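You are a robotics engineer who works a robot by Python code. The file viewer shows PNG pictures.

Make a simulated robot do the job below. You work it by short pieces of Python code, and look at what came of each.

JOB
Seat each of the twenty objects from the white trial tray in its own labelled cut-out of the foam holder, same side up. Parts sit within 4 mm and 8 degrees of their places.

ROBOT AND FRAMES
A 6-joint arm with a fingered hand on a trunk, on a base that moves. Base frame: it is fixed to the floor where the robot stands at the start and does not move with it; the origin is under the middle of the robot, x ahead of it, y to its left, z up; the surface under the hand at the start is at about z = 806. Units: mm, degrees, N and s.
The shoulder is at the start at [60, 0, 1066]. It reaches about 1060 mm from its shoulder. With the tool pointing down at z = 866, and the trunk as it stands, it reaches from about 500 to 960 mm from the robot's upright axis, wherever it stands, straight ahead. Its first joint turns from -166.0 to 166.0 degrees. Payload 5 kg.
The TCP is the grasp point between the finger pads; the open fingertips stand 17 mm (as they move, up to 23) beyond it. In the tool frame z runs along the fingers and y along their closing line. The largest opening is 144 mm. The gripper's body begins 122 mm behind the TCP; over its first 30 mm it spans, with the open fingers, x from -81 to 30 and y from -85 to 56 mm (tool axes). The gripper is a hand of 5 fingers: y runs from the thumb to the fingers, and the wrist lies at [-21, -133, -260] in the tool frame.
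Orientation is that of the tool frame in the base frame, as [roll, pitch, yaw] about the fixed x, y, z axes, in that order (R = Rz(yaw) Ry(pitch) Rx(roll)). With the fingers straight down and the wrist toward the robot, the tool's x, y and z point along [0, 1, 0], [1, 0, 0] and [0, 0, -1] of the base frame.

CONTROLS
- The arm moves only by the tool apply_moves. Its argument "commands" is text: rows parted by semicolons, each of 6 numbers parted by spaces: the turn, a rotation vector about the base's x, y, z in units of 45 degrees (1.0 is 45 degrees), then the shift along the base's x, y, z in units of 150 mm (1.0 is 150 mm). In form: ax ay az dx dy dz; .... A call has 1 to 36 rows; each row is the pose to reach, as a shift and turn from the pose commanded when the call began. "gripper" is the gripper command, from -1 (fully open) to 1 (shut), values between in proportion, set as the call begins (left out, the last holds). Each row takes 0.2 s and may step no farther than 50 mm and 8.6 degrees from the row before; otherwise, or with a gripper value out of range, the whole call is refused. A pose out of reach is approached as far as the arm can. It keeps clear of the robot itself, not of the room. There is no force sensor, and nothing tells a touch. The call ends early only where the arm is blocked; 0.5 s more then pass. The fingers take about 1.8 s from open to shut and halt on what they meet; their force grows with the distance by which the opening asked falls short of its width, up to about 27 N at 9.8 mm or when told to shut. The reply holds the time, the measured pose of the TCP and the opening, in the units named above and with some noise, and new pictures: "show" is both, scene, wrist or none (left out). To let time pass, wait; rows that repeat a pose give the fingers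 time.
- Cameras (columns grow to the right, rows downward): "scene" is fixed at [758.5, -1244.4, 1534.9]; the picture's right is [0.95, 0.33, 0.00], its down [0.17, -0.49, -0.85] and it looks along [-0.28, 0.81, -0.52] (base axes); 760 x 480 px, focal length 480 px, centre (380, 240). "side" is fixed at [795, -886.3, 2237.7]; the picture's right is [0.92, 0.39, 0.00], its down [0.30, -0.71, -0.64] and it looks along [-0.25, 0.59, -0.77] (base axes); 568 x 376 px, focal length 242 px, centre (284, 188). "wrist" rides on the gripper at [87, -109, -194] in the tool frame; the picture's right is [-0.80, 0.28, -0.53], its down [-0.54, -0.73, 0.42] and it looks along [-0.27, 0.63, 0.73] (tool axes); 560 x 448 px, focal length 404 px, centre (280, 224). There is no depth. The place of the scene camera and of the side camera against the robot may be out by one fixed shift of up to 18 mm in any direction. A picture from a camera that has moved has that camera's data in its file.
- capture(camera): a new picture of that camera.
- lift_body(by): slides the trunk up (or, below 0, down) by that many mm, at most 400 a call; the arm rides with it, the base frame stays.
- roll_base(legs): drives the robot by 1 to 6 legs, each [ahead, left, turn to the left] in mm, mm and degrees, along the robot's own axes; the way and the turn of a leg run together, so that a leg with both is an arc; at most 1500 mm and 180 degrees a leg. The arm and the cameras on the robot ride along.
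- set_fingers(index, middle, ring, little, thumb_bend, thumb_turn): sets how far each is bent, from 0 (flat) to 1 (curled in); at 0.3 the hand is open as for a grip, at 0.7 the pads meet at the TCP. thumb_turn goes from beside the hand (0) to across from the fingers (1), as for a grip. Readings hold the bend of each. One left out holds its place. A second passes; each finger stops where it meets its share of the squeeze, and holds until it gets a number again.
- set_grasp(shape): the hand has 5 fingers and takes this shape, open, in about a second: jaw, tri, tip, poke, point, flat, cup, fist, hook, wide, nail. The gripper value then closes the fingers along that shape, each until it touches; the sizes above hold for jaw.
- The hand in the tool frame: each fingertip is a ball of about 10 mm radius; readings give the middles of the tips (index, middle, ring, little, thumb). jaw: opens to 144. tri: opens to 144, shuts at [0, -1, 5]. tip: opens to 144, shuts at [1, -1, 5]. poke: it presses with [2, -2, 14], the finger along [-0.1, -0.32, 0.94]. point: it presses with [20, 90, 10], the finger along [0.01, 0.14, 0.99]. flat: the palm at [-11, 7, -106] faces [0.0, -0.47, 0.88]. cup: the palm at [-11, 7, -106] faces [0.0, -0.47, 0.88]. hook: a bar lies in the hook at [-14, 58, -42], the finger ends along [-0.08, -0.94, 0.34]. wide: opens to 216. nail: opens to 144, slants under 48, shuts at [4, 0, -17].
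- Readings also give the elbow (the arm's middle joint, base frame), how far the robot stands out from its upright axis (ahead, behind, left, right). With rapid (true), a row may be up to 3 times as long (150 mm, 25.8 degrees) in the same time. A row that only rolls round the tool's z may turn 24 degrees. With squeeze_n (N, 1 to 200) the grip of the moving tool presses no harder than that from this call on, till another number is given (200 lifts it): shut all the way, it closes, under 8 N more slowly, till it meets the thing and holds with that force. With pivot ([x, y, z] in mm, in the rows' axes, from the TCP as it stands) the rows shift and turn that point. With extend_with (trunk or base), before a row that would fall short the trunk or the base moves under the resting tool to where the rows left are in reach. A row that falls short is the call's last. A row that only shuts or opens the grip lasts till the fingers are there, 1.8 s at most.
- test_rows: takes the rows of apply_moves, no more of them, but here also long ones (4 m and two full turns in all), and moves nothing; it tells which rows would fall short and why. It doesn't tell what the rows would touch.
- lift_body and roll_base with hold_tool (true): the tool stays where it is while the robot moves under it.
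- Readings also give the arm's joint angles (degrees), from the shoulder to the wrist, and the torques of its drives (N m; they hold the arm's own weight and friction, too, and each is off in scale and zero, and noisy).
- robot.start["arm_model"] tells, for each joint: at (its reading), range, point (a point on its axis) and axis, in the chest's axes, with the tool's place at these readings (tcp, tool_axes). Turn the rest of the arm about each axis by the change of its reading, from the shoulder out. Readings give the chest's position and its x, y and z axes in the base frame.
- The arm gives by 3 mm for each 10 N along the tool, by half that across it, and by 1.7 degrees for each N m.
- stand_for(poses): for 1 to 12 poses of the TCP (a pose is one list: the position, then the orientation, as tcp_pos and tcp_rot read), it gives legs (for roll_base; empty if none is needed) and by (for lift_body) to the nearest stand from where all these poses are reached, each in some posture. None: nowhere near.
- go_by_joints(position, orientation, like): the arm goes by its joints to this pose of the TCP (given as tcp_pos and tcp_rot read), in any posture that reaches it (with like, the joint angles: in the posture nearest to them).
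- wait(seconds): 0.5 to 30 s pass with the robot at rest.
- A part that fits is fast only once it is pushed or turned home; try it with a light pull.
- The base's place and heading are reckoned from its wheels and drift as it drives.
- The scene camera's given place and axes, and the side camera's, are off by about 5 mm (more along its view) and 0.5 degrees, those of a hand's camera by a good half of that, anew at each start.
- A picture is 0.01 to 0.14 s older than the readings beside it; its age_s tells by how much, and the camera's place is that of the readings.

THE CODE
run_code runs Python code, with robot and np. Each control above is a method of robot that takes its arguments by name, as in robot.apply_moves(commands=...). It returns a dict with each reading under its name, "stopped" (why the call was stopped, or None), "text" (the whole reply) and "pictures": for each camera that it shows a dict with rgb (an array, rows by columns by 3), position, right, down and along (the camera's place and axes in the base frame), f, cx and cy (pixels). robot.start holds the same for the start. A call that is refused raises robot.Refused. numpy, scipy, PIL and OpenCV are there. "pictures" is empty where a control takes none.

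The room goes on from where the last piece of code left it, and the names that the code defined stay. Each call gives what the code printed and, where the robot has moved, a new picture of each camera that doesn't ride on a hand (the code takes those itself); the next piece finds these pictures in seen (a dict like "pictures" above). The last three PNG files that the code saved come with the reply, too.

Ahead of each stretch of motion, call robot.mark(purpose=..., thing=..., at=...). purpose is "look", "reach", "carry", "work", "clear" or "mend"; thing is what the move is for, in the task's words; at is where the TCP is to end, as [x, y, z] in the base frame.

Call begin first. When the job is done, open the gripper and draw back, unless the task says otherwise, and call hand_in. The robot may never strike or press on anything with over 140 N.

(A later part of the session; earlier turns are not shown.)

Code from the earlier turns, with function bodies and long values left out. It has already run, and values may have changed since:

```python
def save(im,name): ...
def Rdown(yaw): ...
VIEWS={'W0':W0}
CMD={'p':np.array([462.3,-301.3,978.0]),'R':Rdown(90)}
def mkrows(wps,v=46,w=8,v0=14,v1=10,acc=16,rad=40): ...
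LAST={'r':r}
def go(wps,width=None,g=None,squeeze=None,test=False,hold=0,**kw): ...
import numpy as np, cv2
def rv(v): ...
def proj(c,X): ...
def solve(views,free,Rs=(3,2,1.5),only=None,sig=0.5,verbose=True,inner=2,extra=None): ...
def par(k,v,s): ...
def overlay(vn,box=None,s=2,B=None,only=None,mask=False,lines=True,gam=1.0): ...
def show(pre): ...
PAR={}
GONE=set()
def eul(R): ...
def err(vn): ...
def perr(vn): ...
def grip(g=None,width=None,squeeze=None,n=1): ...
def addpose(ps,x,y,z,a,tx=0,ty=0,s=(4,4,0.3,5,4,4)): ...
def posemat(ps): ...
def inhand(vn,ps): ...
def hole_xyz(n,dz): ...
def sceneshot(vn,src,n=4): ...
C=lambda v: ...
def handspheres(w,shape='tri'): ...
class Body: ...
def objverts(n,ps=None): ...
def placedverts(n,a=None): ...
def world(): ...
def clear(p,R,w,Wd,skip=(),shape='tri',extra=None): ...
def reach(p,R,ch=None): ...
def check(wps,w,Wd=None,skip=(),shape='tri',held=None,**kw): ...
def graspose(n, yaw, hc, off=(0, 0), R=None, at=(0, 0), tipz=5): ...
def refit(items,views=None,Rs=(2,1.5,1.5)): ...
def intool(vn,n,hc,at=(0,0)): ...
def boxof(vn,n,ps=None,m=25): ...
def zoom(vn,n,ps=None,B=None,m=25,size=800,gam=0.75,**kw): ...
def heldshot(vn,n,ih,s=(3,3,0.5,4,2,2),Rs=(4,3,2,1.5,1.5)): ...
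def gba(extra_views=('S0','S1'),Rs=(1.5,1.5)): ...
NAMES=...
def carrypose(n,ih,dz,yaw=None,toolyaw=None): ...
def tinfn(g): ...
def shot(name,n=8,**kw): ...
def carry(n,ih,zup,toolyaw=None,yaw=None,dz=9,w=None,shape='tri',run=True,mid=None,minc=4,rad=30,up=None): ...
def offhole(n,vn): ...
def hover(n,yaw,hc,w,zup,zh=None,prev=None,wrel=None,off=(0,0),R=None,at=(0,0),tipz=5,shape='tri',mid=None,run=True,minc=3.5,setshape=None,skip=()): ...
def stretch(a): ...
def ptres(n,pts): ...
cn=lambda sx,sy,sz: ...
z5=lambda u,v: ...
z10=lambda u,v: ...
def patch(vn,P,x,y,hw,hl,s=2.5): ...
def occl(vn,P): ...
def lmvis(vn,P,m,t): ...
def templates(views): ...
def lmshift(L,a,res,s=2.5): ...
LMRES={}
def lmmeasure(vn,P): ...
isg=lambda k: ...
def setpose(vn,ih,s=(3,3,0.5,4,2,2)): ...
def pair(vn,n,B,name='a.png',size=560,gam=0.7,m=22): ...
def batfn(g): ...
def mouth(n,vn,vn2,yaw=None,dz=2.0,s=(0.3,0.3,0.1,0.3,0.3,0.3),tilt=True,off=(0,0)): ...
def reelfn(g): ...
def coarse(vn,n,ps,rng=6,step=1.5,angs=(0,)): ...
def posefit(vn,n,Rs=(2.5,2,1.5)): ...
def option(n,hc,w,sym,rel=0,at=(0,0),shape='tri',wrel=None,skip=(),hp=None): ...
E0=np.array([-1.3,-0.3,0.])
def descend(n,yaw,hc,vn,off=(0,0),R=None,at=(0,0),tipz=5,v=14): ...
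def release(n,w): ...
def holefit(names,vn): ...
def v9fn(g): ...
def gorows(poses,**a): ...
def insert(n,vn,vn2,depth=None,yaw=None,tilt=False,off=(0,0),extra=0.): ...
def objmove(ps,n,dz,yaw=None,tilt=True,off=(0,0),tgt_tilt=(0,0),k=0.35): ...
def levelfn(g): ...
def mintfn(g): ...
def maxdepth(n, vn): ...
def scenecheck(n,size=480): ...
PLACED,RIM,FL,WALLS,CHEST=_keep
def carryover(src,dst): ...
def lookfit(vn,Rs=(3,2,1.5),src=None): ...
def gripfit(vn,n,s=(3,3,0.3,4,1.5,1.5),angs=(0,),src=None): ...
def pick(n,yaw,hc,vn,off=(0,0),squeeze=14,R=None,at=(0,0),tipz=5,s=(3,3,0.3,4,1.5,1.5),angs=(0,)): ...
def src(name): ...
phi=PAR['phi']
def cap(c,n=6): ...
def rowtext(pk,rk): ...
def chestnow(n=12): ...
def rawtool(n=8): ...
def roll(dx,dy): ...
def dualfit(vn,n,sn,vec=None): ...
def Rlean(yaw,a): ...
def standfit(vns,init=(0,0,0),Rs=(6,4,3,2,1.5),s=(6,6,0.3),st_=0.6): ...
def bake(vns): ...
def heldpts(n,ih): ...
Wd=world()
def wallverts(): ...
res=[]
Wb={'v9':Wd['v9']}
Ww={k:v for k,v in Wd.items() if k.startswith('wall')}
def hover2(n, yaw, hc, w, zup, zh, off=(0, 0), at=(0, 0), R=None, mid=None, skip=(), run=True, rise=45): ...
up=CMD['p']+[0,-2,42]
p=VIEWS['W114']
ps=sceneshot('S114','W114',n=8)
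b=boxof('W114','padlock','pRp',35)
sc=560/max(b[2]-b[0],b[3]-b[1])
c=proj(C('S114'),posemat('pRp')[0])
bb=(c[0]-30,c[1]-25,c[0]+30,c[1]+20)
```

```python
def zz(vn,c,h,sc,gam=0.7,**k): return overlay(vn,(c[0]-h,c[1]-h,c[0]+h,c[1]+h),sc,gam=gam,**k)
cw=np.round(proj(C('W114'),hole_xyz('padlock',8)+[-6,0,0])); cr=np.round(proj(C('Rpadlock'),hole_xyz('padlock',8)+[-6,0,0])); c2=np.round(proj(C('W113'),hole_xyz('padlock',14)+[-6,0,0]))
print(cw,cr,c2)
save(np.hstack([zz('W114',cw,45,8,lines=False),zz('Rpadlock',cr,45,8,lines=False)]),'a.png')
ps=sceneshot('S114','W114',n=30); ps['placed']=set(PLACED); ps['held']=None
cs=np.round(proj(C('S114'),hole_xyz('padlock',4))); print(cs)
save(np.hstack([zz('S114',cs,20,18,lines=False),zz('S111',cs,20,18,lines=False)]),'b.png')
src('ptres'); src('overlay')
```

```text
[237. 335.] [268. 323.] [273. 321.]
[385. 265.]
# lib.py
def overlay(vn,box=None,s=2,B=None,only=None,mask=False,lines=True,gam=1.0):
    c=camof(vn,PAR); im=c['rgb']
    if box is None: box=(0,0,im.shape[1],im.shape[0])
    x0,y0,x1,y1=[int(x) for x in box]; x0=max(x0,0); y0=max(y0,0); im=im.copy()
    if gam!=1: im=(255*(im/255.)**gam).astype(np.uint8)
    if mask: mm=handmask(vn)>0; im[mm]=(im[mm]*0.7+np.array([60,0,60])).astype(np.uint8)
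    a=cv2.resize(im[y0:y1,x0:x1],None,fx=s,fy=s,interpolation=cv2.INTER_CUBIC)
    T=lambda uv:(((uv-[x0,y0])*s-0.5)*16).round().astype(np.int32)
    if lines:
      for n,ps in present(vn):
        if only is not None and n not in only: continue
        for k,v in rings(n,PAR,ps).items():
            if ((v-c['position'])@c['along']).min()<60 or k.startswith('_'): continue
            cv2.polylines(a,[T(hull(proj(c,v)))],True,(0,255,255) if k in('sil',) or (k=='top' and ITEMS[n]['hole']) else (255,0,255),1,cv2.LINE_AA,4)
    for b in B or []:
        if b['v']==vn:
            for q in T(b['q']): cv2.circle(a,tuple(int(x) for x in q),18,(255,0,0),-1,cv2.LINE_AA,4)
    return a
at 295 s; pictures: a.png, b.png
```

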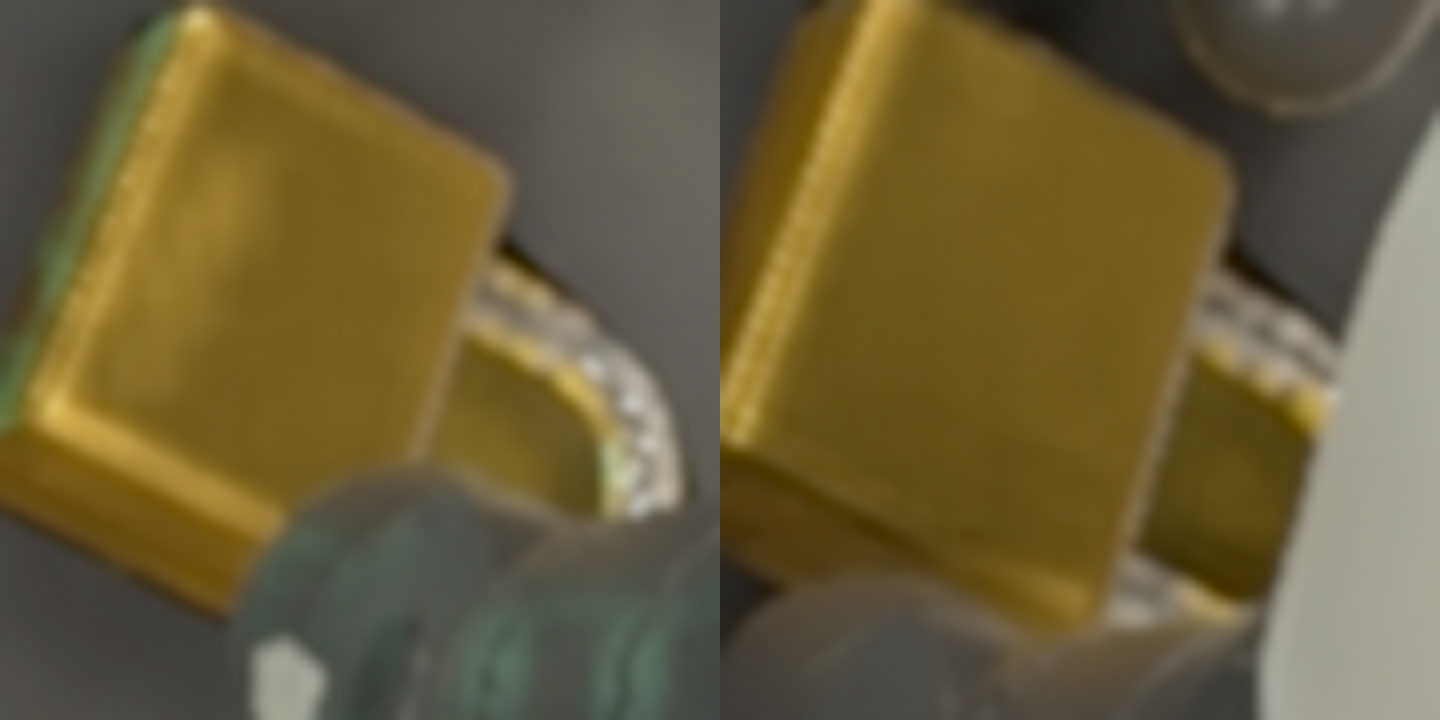

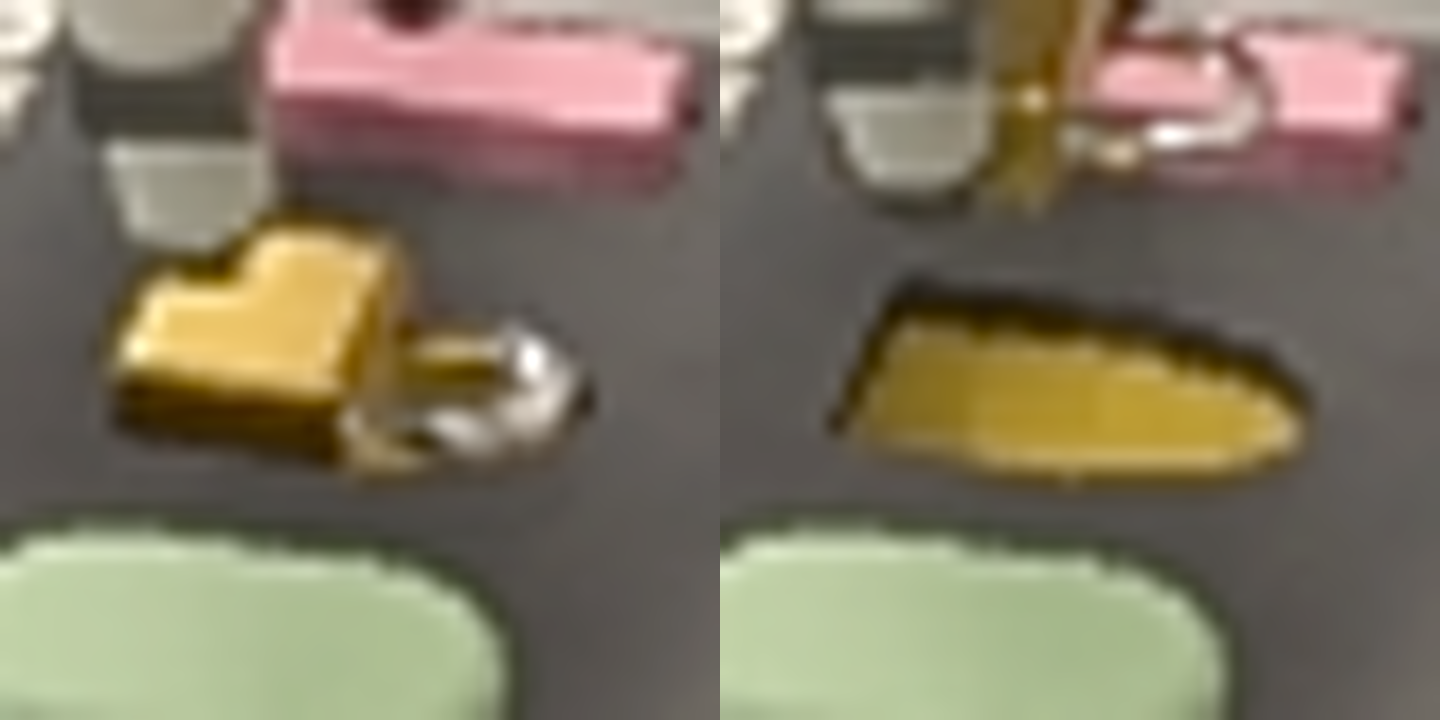

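```python
def rect_top(vn,o,R,z,xr=(-38,36),yr=(-28,28),s=7):
    xs=np.arange(xr[0],xr[1],1/s); ys=np.arange(yr[1],yr[0],-1/s); X,Y=np.meshgrid(xs,ys)
    Pw=np.c_[X.ravel(),Y.ravel(),np.full(X.size,z)]@R.T+o; uv=proj(C(vn),Pw).reshape(*X.shape,2).astype(np.float32)-0.5
    a=cv2.remap(VIEWS[vn]['rgb'],uv[...,0],uv[...,1],cv2.INTER_CUBIC); a=(255*(a/255.)**0.7).astype(np.uint8)
    for x in range(-30,36,10): cv2.line(a,(int((x-xr[0])*s),0),(int((x-xr[0])*s),a.shape[0]),(0,255,255),1) if x in(-30,0,30) else None
    for y in(-19,19): cv2.line(a,(0,int((yr[1]-y)*s)),(a.shape[1],int((yr[1]-y)*s)),(0,255,255),1)
    return a
h=PAR['padlock.h']-0.6; oS=hole_xyz('padlock',-PAR['h_padlock.dep']); RS=rv([0,0,phi])
ims=[rect_top('W112',*posemat('pW112'),h),rect_top('W113',*posemat('pW113'),h),rect_top('Rpadlock',oS,RS,h),rect_top('W114',oS,RS,h),rect_top('W107',np.array([PAR['padlock.x'],PAR['padlock.y'],PAR['zt']]),rv([0,0,PAR['padlock.a']]),h),rect_top('W111',hole_xyz('padlock',0),RS,0)]
save(np.vstack([np.hstack(ims[:3]),np.hstack(ims[3:])]),'a.png')
```

```text
at 295 s; pictures: a.png
```

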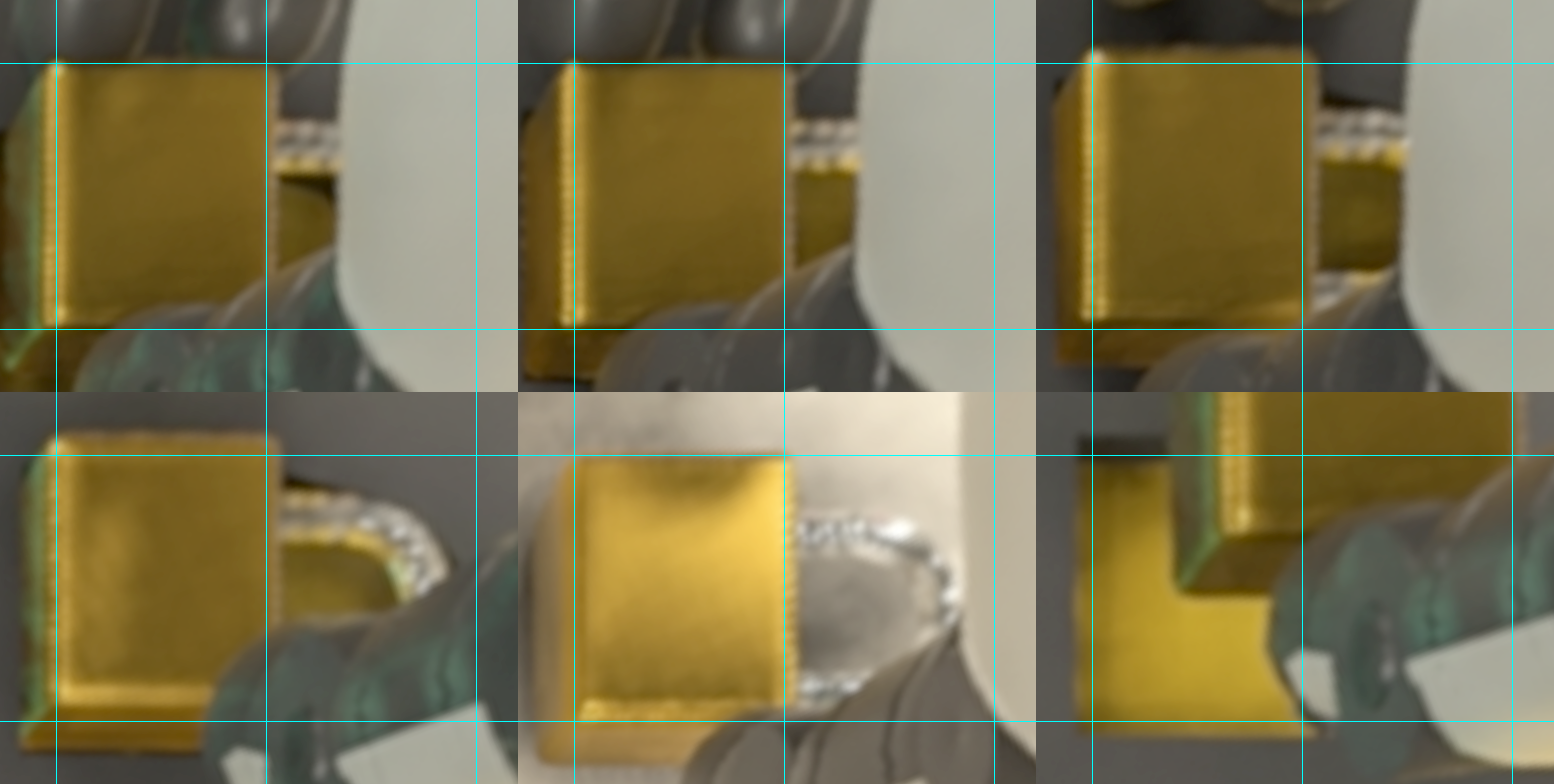

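```python
VIEWS['W114']['skip']={'padlock'}
pg,Rg=graspose('v9',38,34,(-1,-1)); pc=pg-np.array([-2.5,-1,0]); p0=CMD['p'].copy()
wps=[(p0+[0,60,14],Rdown(168),60),([*pc[:2],888],Rg,22),([*pc[:2],859],Rg)]
c,ok=check(wps,48); print(go(wps,test=True,v1=8,acc=13))
if ok and c>4:
    robot.mark(purpose='reach',thing=NAMES['v9'],at=pg.round().tolist())
    r=go(wps,width=29,v1=8,acc=13); print(r['fingertips'])
    p=shot('W115'); save(overlay('W115',(0,0,560,448),1.8,gam=0.9),'a.png')
```

```text
clearance (17.8, 'wall1', 'thumb', [447.0, 364.0, 859.0]) unreach []
('every row is in reach\nfingertips at the last pose, as now bent (base frame): [[481.0, 341.0, 853.0], [462.0, 325.0, 853.0], [417.0, 346.0, 937.0], [403.0, 337.0, 947.0], [431.0, 385.0, 854.0]]', 22)
t 301.5 pos [451.8, 359.1, 858.4] rot [179.9, -0.4, 37.8] w 28.3 q [-65.2, 53.9, 0.0, 46.0, -73.8, 120.3, 77.0] stop None
[[12.8, 25.1, 6.2], [-13.3, 25.3, 6.1], [-35.2, -9.8, -78.9], [-52.0, -11.2, -88.0], [-0.7, -26.4, 3.6]]
at 302 s; pictures: scene, side, a.png
```

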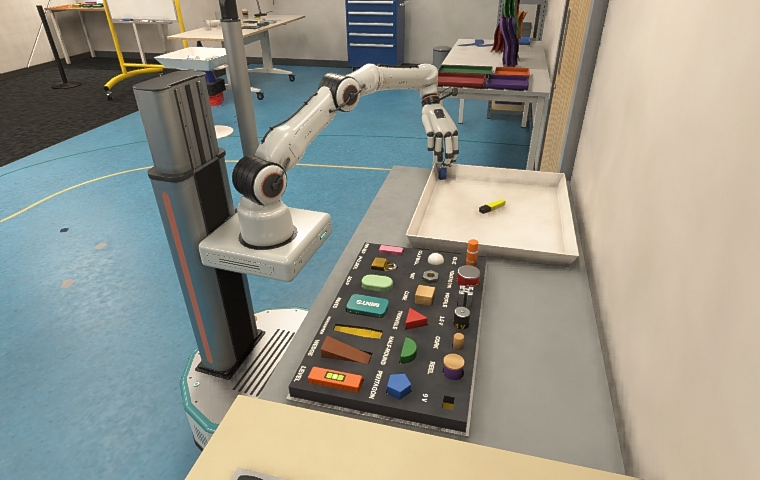

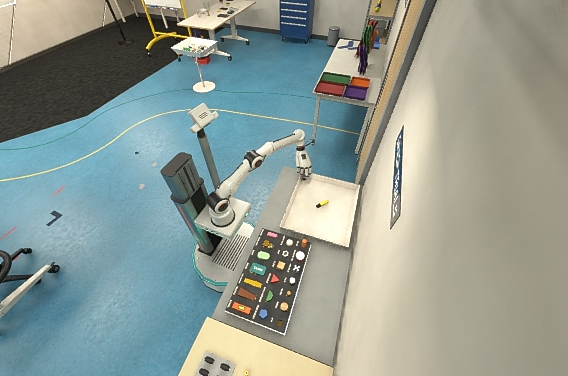

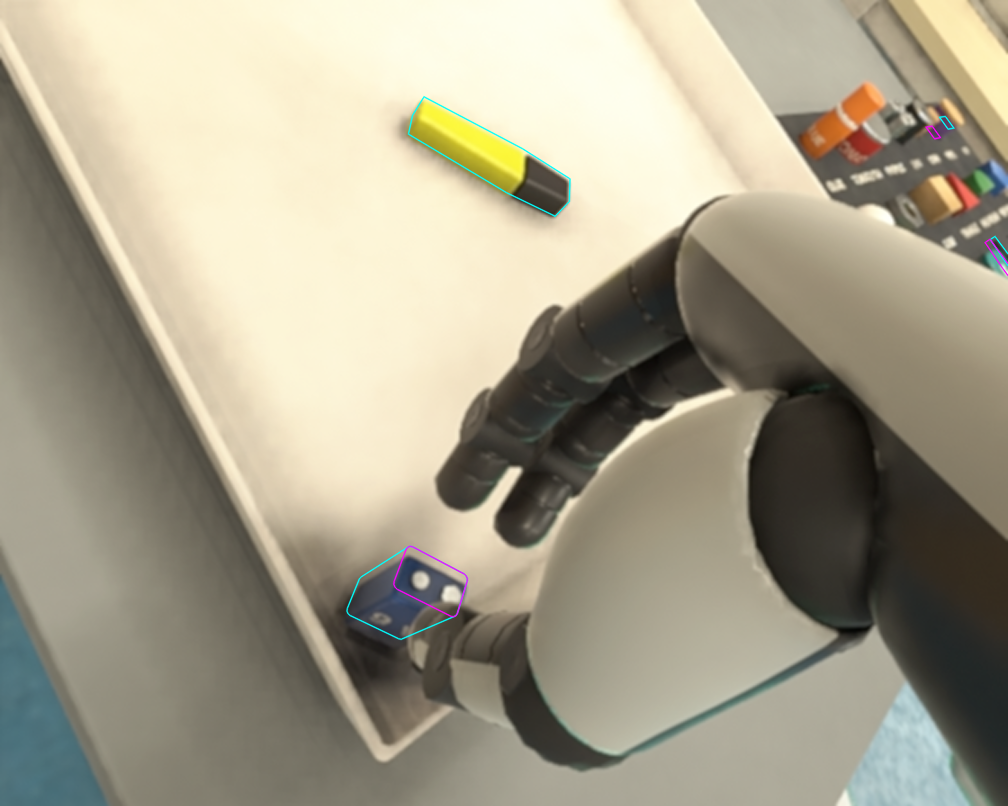

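```python
print(proj(C('W115'),np.array([409,401.5,830.]))*1.8)
p=VIEWS['W115']
for i in range(3): par('W115:t%d'%i,0,2.5 if i<2 else 1.0); par('W115:r%d'%i,0,0.12)
PAR['W115:t1']=-2
B=solve(['W115'],lambda k:k.startswith('W115:'),Rs=(6,4,3,2,1.5),inner=1,only=['v9','hl']); perr('W115'); print({k:round(PAR[k],2) for k in PAR if k.startswith('W115:')})
print(proj(C('W115'),np.array([409,401.5,830.]))*1.8)
b=(175,285,285,435); a1=overlay('W115',b,5,B=B,gam=0.7); a0=overlay('W115',b,5,gam=0.7,lines=False)
for X in ([409,401.5,830.],[412,360,830.],[450,404.7,830.]):
    u=(proj(C('W115'),np.array(X))-b[:2])*5; cv2.circle(a1,tuple(int(v) for v in u),4,(0,200,0),-1)
save(np.hstack([a0,a1]),'a.png'); save(overlay('W115',(215,40,335,135),6,B=B),'b.png')
```

```text
[383.24598595 735.53055057]
{} W115:133/0.16
W115 err [-1.15 -3.24 -0.05] [ 0.19 -0.21  0.05]
{'W115:t0': np.float64(3.19), 'W115:r0': np.float64(0.02), 'W115:t1': np.float64(-2.59), 'W115:r1': np.float64(0.02), 'W115:t2': np.float64(-0.48), 'W115:r2': np.float64(-0.18)}
[381.28816759 748.79649148]
at 302 s; pictures: a.png, b.png
```

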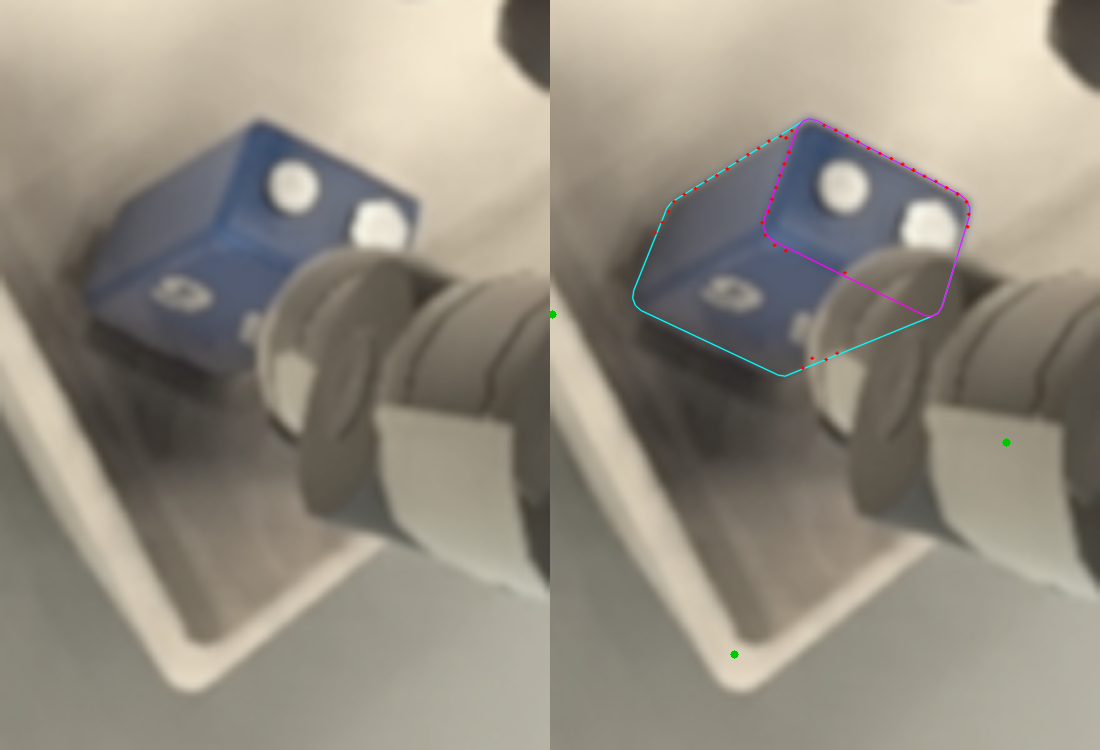

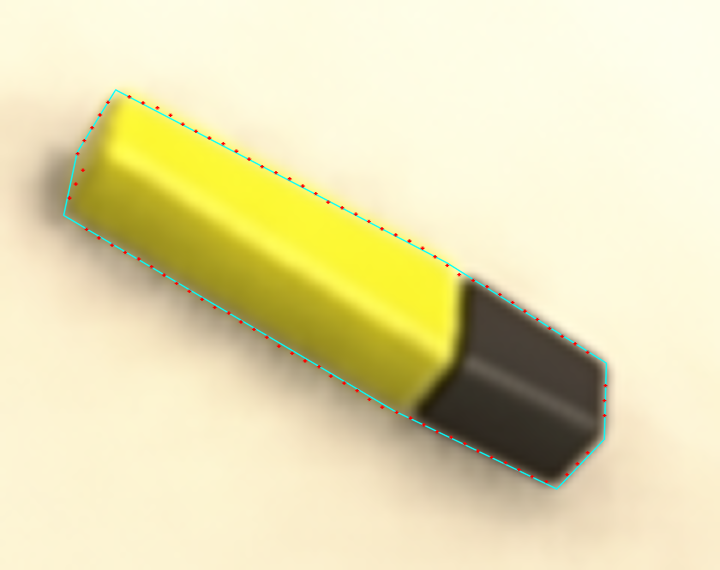

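```python
vs=['W111','W112','W114','W115']
held={v:inhand(v,'p'+v) for v in('W111','W112')}
for v in('W111','W112'): VIEWS[v]['skip']={'padlock'}
B=standfit(vs,(0.8,-1.5,-0.25),Rs=(3,2,1.5,1.5),s=(4,4,0.4),st_=0.8); bake(vs)
for v in held: setpose(v,held[v])
perr('W115'); perr('W114'); B=refit(['v9','hl']); intool('W115','v9',34)
Wd=world(); pg,Rg=graspose('v9',38,34,(-1,-1)); print(pg,CMD['p'],min(clear(pg+[0,0,d],Rg,29,Wd,('v9',)) for d in(0,8,16,30)))
```

```text
{'W111': (4, 0.06), 'W112': (4, 0.06), 'W114': (4, 0.03), 'W115': (10, 0.19)} W111:84/0.53 W112:47/0.67 W114:24/0.25 W115:137/0.25
stx. x=0.79(0.42) y=-0.88(0.41) a=-0.03(0.03)
{'W111:t0': -0.64, 'W111:r0': 0.14, 'W111:t1': 0.76, 'W111:r1': 0.05, 'W111:t2': 0.65, 'W111:r2': 0.03, 'W112:t0': -0.36, 'W112:r0': 0.07, 'W112:t1': 1.19, 'W112:r1': 0.03, 'W112:t2': 0.51, 'W112:r2': 0.06, 'W114:t0': -0.35, 'W114:r0': -0.0, 'W114:t1': -0.22, 'W114:r1': 0.01, 'W114:t2': 0.27, 'W114:r2': -0.0, 'W115:t0': 1.37, 'W115:r0': -0.08, 'W115:t1': -1.76, 'W115:r1': -0.02, 'W115:t2': -1.28, 'W115:r2': 0.05}
drift [-5.04  0.26  0.  ] 0.326 chest [ -15.7 -203.8  975.5]
W115 err [-2.29 -2.74 -0.61] [ 0.09 -0.25  0.28]
W114 err [-4.16 -1.01  0.28] [0.18 0.26 0.16]
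v9. x=443.32(0.03) y=363.04(0.04) a=-49.10(0.16) l=16.29(0.05) w=25.55(0.07) h=42.14(0.09)
hl. x=647.98(0.03) y=182.56(0.03) a=233.09(0.03) l=102.23(0.07) xm=16.02(0.48) w=16.64(0.07) wm=25.15(0.07) w2=20.42(0.09) h=14.86(0.05)
v9 in tool [-0.6 -3.9 37.5]
[444.72013473 362.87134036 825.88021448] [448.31796984 363.05115165 859.        ] (5.4, 'wall2', 'thumb')
at 302 s; pictures: none, as the robot has not moved
```

```python
def descend2(n,yaw,hc,vn,off=(0,0),R=None,at=(0,0),v=10,dzz=0.6):
    pg,Rg=graspose(n,yaw,hc,off,R,at); e=err(vn)[0]+[0,0,dzz]; p0=CMD['p']
    pc=pg-e; top=np.r_[pc[:2],p0[2]-min(7,0.3*(p0[2]-pc[2]))]
    return go([(top,Rg,3),(pc,Rg)],v=v,v0=6,v1=5,acc=6)
def carry_t(src,dst):
    for k in('t0','t1','t2','r0','r1','r2'): par(dst+':'+k,PAR[src+':'+k],1.0 if k[0]=='t' else 0.08)
t0=LAST['r']['joint torques']
descend2('v9',38,34,'W115',(-0.8,-1.2))
p=shot('W116'); carry_t('W115','W116'); B=solve(['W116'],lambda k:k.startswith('W116:'),Rs=(3,2,1.5),inner=1); perr('W116'); intool('W116','v9',34); print(LAST['r']['fingertips'],np.round(np.array(LAST['r']['joint torques'])-t0,1))
b=boxof('W116','v9',None,45); save(overlay('W116',b,700/max(b[2]-b[0],b[3]-b[1]),B=B,gam=0.8),'a.png')
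```

```text
t 302.8 pos [449.5, 361.5, 824.4] rot [179.9, -0.4, 37.8] w 28.3 q [-65.3, 55.2, 0.0, 48.3, -71.1, 115.8, 81.6] stop None
{'W116': (8, 0.23)} W116:147/0.27
W116 err [-2.35 -3.59 -1.3 ] [ 0.02 -0.22  0.21]
v9 in tool [-0.2 -1.8  3.7]
[[12.8, 25.1, 6.2], [-13.3, 25.3, 6.1], [-35.2, -9.8, -78.9], [-52.0, -11.2, -88.0], [-0.7, -26.4, 3.6]] [-0.2  0.1 -0.   0.1 -0.1  0.2 -0.1]
at 303 s; pictures: scene, side, a.png
```

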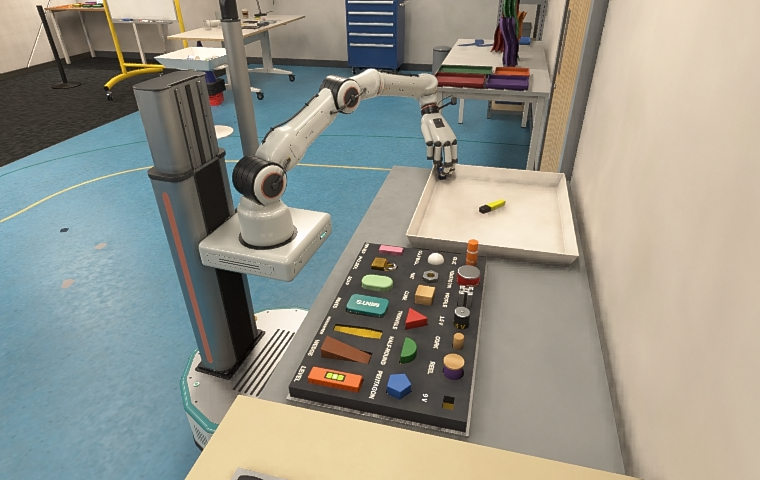

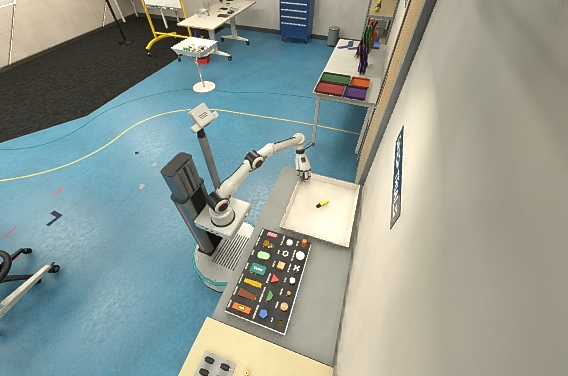

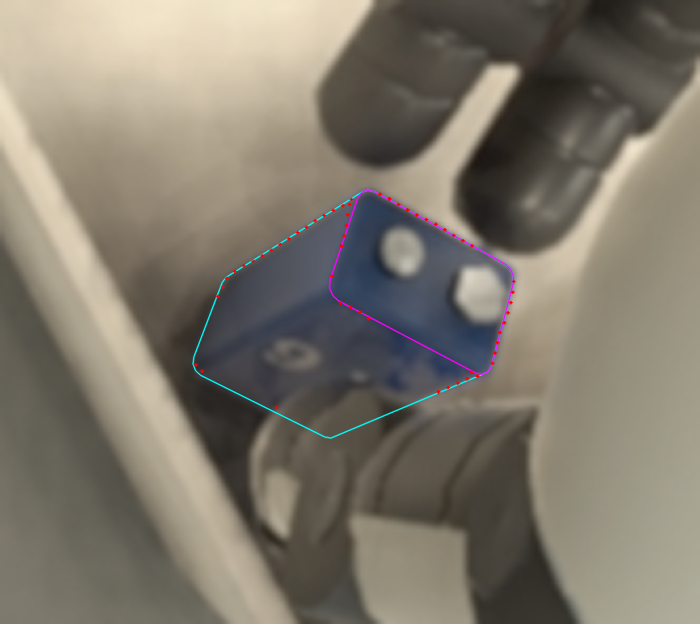

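```python
grip(g=1,squeeze=10)
GONE.add('v9'); addpose('pW117',PAR['v9.x'],PAR['v9.y'],PAR['zt'],PAR['v9.a'],0,0,(3,3,0.5,4,4,4)); p=shot('W117',posed=[('v9','pW117')],held='v9'); carry_t('W116','W117')
B=solve(['W117'],lambda k:k.startswith('W117:') or k.startswith('pW117.'),Rs=(4,3,2,1.5),inner=1); p['skip']={'v9'}; perr('W117'); show('pW117.'); IH=inhand('W117','pW117'); print('in hand',np.round(IH[0],2))
pair('W117','v9',B)
```

```text
t 303.9 pos [449.6, 361.5, 824.2] rot [179.9, -0.4, 37.8] w 12.4 q [-65.3, 55.2, 0.0, 48.3, -71.1, 115.8, 81.6] stop None
[[13.2, 14.7, 5.4], [-13.0, 15.7, 6.2], [-35.0, -10.1, -80.9], [-50.5, -10.7, -90.1], [-0.9, -18.3, 4.0]] [0.67, 0.66, 0.96, 0.98, 0.66, 1.0]
{'W117': (6, 0.2)} W117:137/0.29
W117 err [-2.08 -4.79 -0.85] [ 0.03 -0.15  0.24]
pW117. x=443.79(0.36) y=360.70(0.51) z=786.97(0.48) a=-47.42(1.48) tx=-1.62(0.60) ty=-0.43(0.41)
in hand [-0.85 -0.86 38.07]
at 304 s; pictures: scene, side, a.png
```

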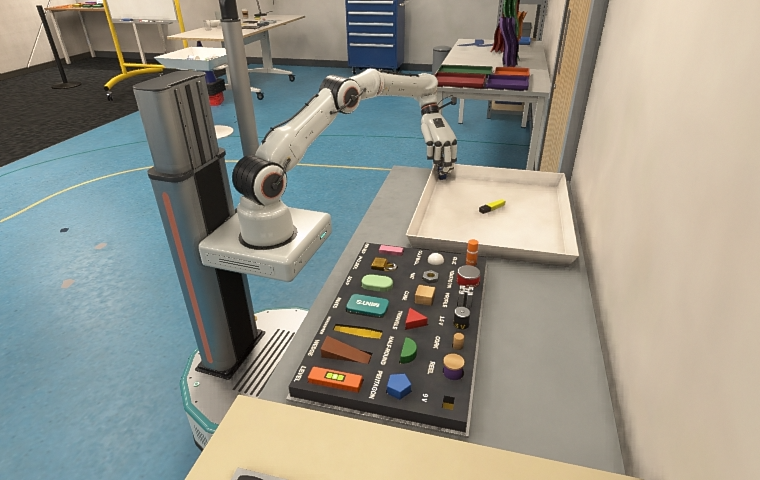

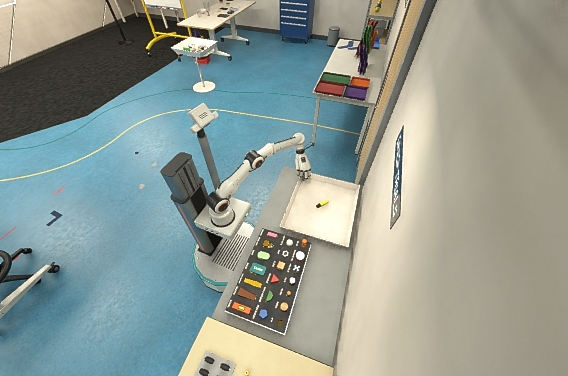

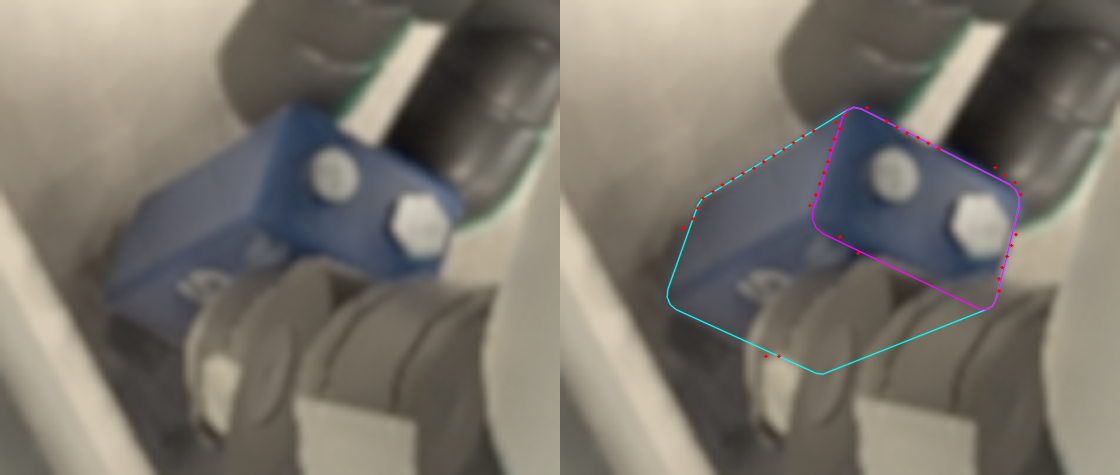

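```python
E0_=E0.copy(); E0[:]=[-2.5,-0.5,-0.3]
ok=carry('v9',IH,(900,900),yaw=phi,dz=9,w=16,mid=[([565,-200,908],Rdown(70),150)],up=np.array([8,-8,76]))
E0[:]=E0_
if ok:
    p=shot('W118',held='v9'); setpose('W118',IH); p['posed']=[('v9','pW118')]; p['skip']={'v9'}
    save(overlay('W118',(0,0,560,448),1.8,gam=0.8),'a.png')
```

```text
clearance (5.2, 'wall2', 'obj', [447.0, 365.0, 826.0]) unreach []
tool [ 678. -651.  863.] [-178.53   -0.79   89.93]
t 310.6 pos [674.4, -657.5, 863.2] rot [-178.8, -1.3, 89.9] w 12.4 q [43.7, 46.4, 0.0, 58.2, 14.7, 62.0, -74.2] stop None
[[13.2, 14.7, 5.4], [-13.0, 15.7, 6.2], [-34.9, -6.4, -92.8], [-51.9, -7.8, -101.2], [-0.9, -18.3, 4.0]]
at 311 s; pictures: scene, side, a.png
```

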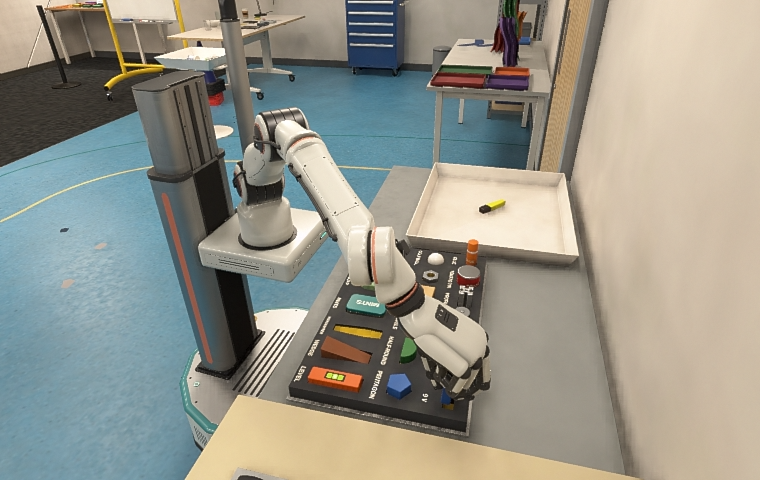

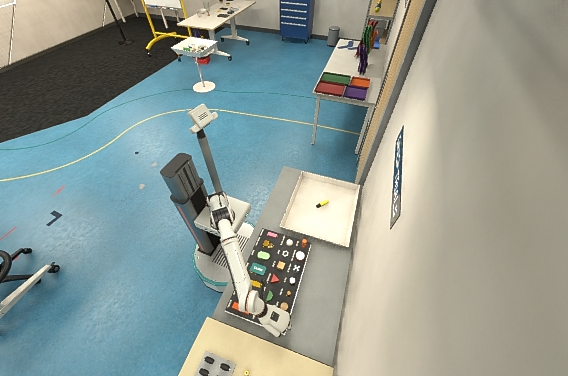

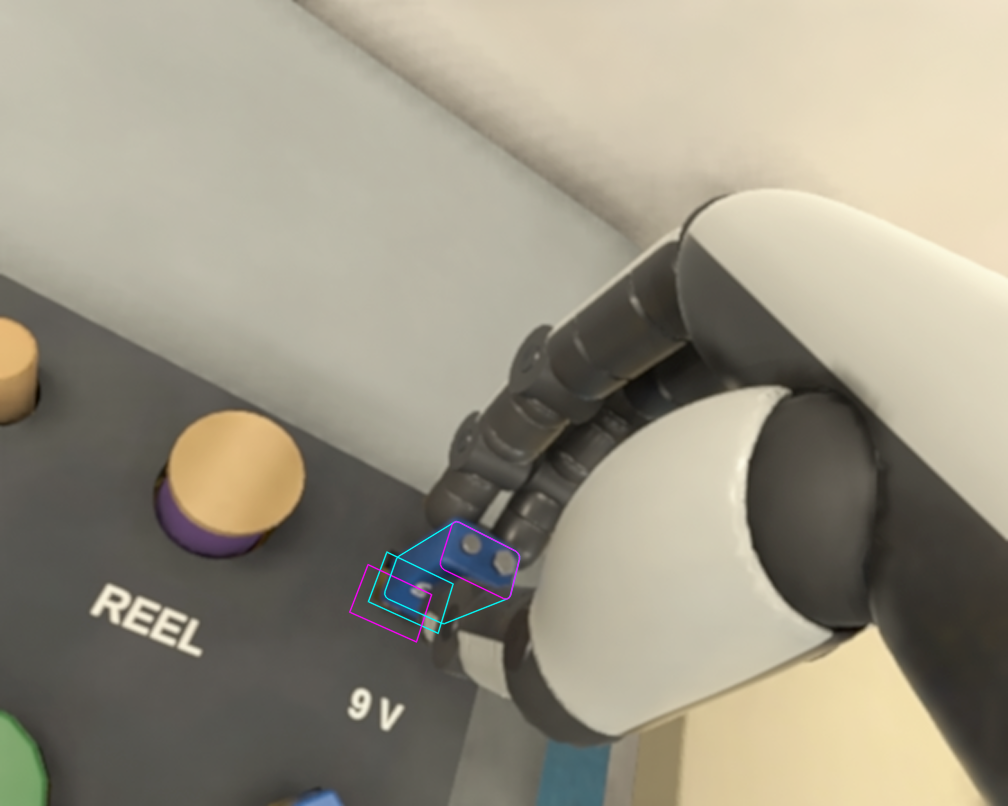

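```python
for i in range(3): par('W118:t%d'%i,0,2.0 if i<2 else 0.8); par('W118:r%d'%i,0,0.06)
B=solve(['W118'],lambda k:k.startswith('W118:'),Rs=(4,3,2,1.5),inner=1); print(LMRES['W118'],{k:round(PAR[k],2) for k in PAR if k.startswith('W118:')}); perr('W118')
setpose('W118',IH,s=(1.5,1.5,0.6,3,2.5,2.5)); VIEWS['W118']['skip']=set()
B2=solve(['W118'],lambda k:k.startswith('pW118.'),Rs=(3,2,1.5),inner=1); VIEWS['W118']['skip']={'v9'}; show('pW118.'); print(inhand('W118','pW118')[0],offhole('v9','W118'))
pair('W118','v9',B+B2); B=dualfit('W118','v9','S118')
c=proj(C('S114'),hole_xyz('v9',0)); VIEWS['S114']['placed']=set(PLACED); save(np.hstack([zz('S114',c,16,18,lines=False),zz('S114',c,16,18)]),'b.png')
```

```text
{'W118': (2, 0.38)} W118:23/0.56
[('T5', np.float64(0.69), np.float64(-0.22)), ('T8', np.float64(0.02), np.float64(-0.02))] {'W118:t0': np.float64(-0.88), 'W118:r0': np.float64(0.01), 'W118:t1': np.float64(0.01), 'W118:r1': np.float64(0.02), 'W118:t2': np.float64(-0.69), 'W118:r2': np.float64(-0.0)}
W118 err [-4.87 -0.68 -0.3 ] [ 0.43 -0.2   0.33]
{'W118': (2, 0.36)} W118:60/0.44
pW118. x=669.90(0.36) y=-651.43(0.21) z=824.65(0.56) a=5.12(1.29) tx=0.63(0.43) ty=2.48(0.55)
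[-0.16250699 -2.15707208 38.06364954] [-3.53428464  0.78502056  9.0374867 ]
{'S118:r0': np.float64(-0.013), 'S118:r1': np.float64(0.025), 'S118:r2': np.float64(0.023)}
{} W118:49/0.18 S118:25/0.31
pW118. x=669.50(0.23) y=-651.44(0.17) z=824.79(0.35) a=3.34(1.00) tx=0.47(0.40) ty=2.95(0.44)
off hole [-3.94  0.77  9.17]
at 311 s; pictures: a.png, dual.png, b.png
```

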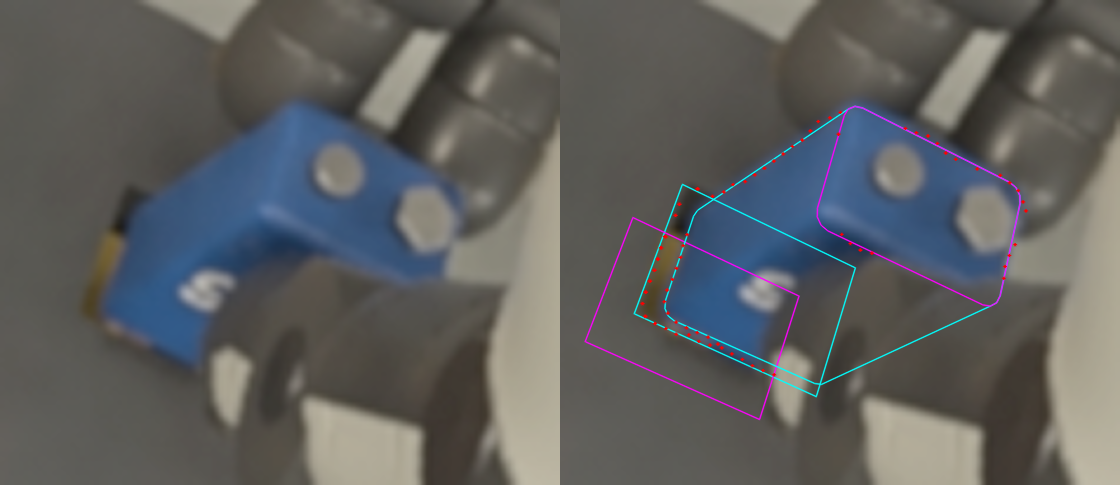

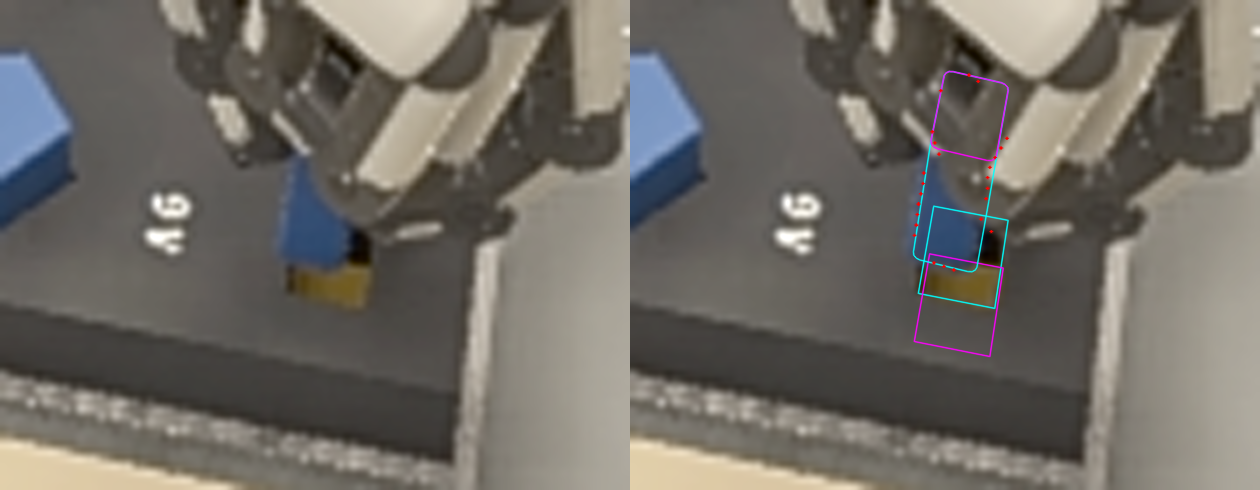

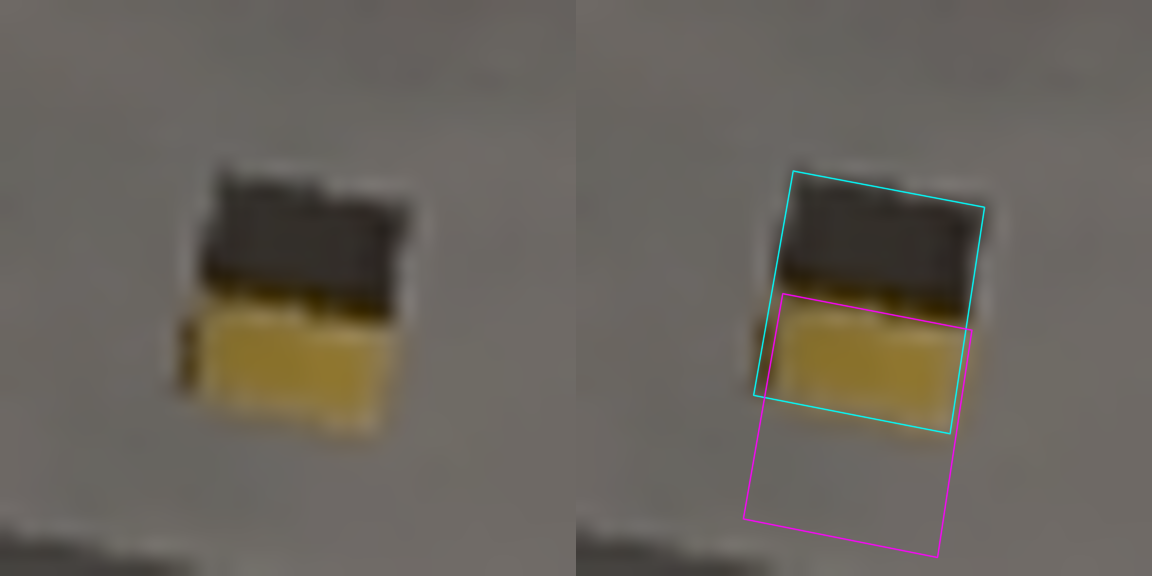

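```python
templates(['W118'])
ih=inhand('W118','pW118')
a=objmove('pW118','v9',5.5,phi,True,k=0.1); b=objmove('pW118','v9',2.5,phi,True,k=0.1); print(b[0],eul(b[1]),reach(*b)[:2])
go([a,b],v=5,v0=5,v1=3,rad=2)
p=shot('W119',held='v9'); carry_t('W118','W119'); setpose('W119',ih); p['posed']=[('v9','pW119')]; p['skip']={'v9'}
B=solve(['W119'],lambda k:k.startswith('W119:'),Rs=(3,2,1.5),inner=1); print(LMRES['W119']); perr('W119')
setpose('W119',ih,s=(0.5,0.5,0.3,1,0.6,0.6)); p['skip']=set()
B2=solve(['W119'],lambda k:k.startswith('pW119.'),Rs=(2,1.5),inner=1); p['skip']={'v9'}; show('pW119.'); print(offhole('v9','W119'))
pair('W119','v9',B+B2); B=dualfit('W119','v9','S119')
```

```text
[ 679.36148933 -651.77424097  856.62958748] [178.52  -0.33  90.9 ] (np.True_, array([ 43.6510828 ,  45.85811582,   0.        ,  60.91705429,
        19.72488932,  58.00379844, -77.5575043 ]))
t 311.4 pos [676.4, -657.2, 855.6] rot [178.5, -1.0, 90.8] w 12.2 q [44.3, 45.5, 0.0, 61.5, 20.3, 58.6, -78.4] stop None
{'W119': (2, 0.34)} W119:17/0.51
[('T5', np.float64(0.63), np.float64(-0.13)), ('T8', np.float64(-0.03), np.float64(0.01))]
W119 err [-3.23  0.17  0.57] [ 0.59 -0.06  0.37]
{'W119': (2, 0.17)} W119:74/0.46
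pW119. x=674.45(0.21) y=-650.76(0.21) z=819.19(0.28) a=4.31(0.77) tx=0.40(0.36) ty=0.33(0.33)
[1.0117172  1.45049753 3.57523351]
{'S119:r0': np.float64(0.0), 'S119:r1': np.float64(0.0), 'S119:r2': np.float64(0.0)}
{} W119:60/0.38 S119:27/0.45
pW119. x=674.51(0.21) y=-650.69(0.20) z=819.19(0.25) a=4.28(0.74) tx=0.43(0.36) ty=0.25(0.35)
off hole [1.07 1.52 3.57]
at 311 s; pictures: scene, side, a.png, dual.png
```

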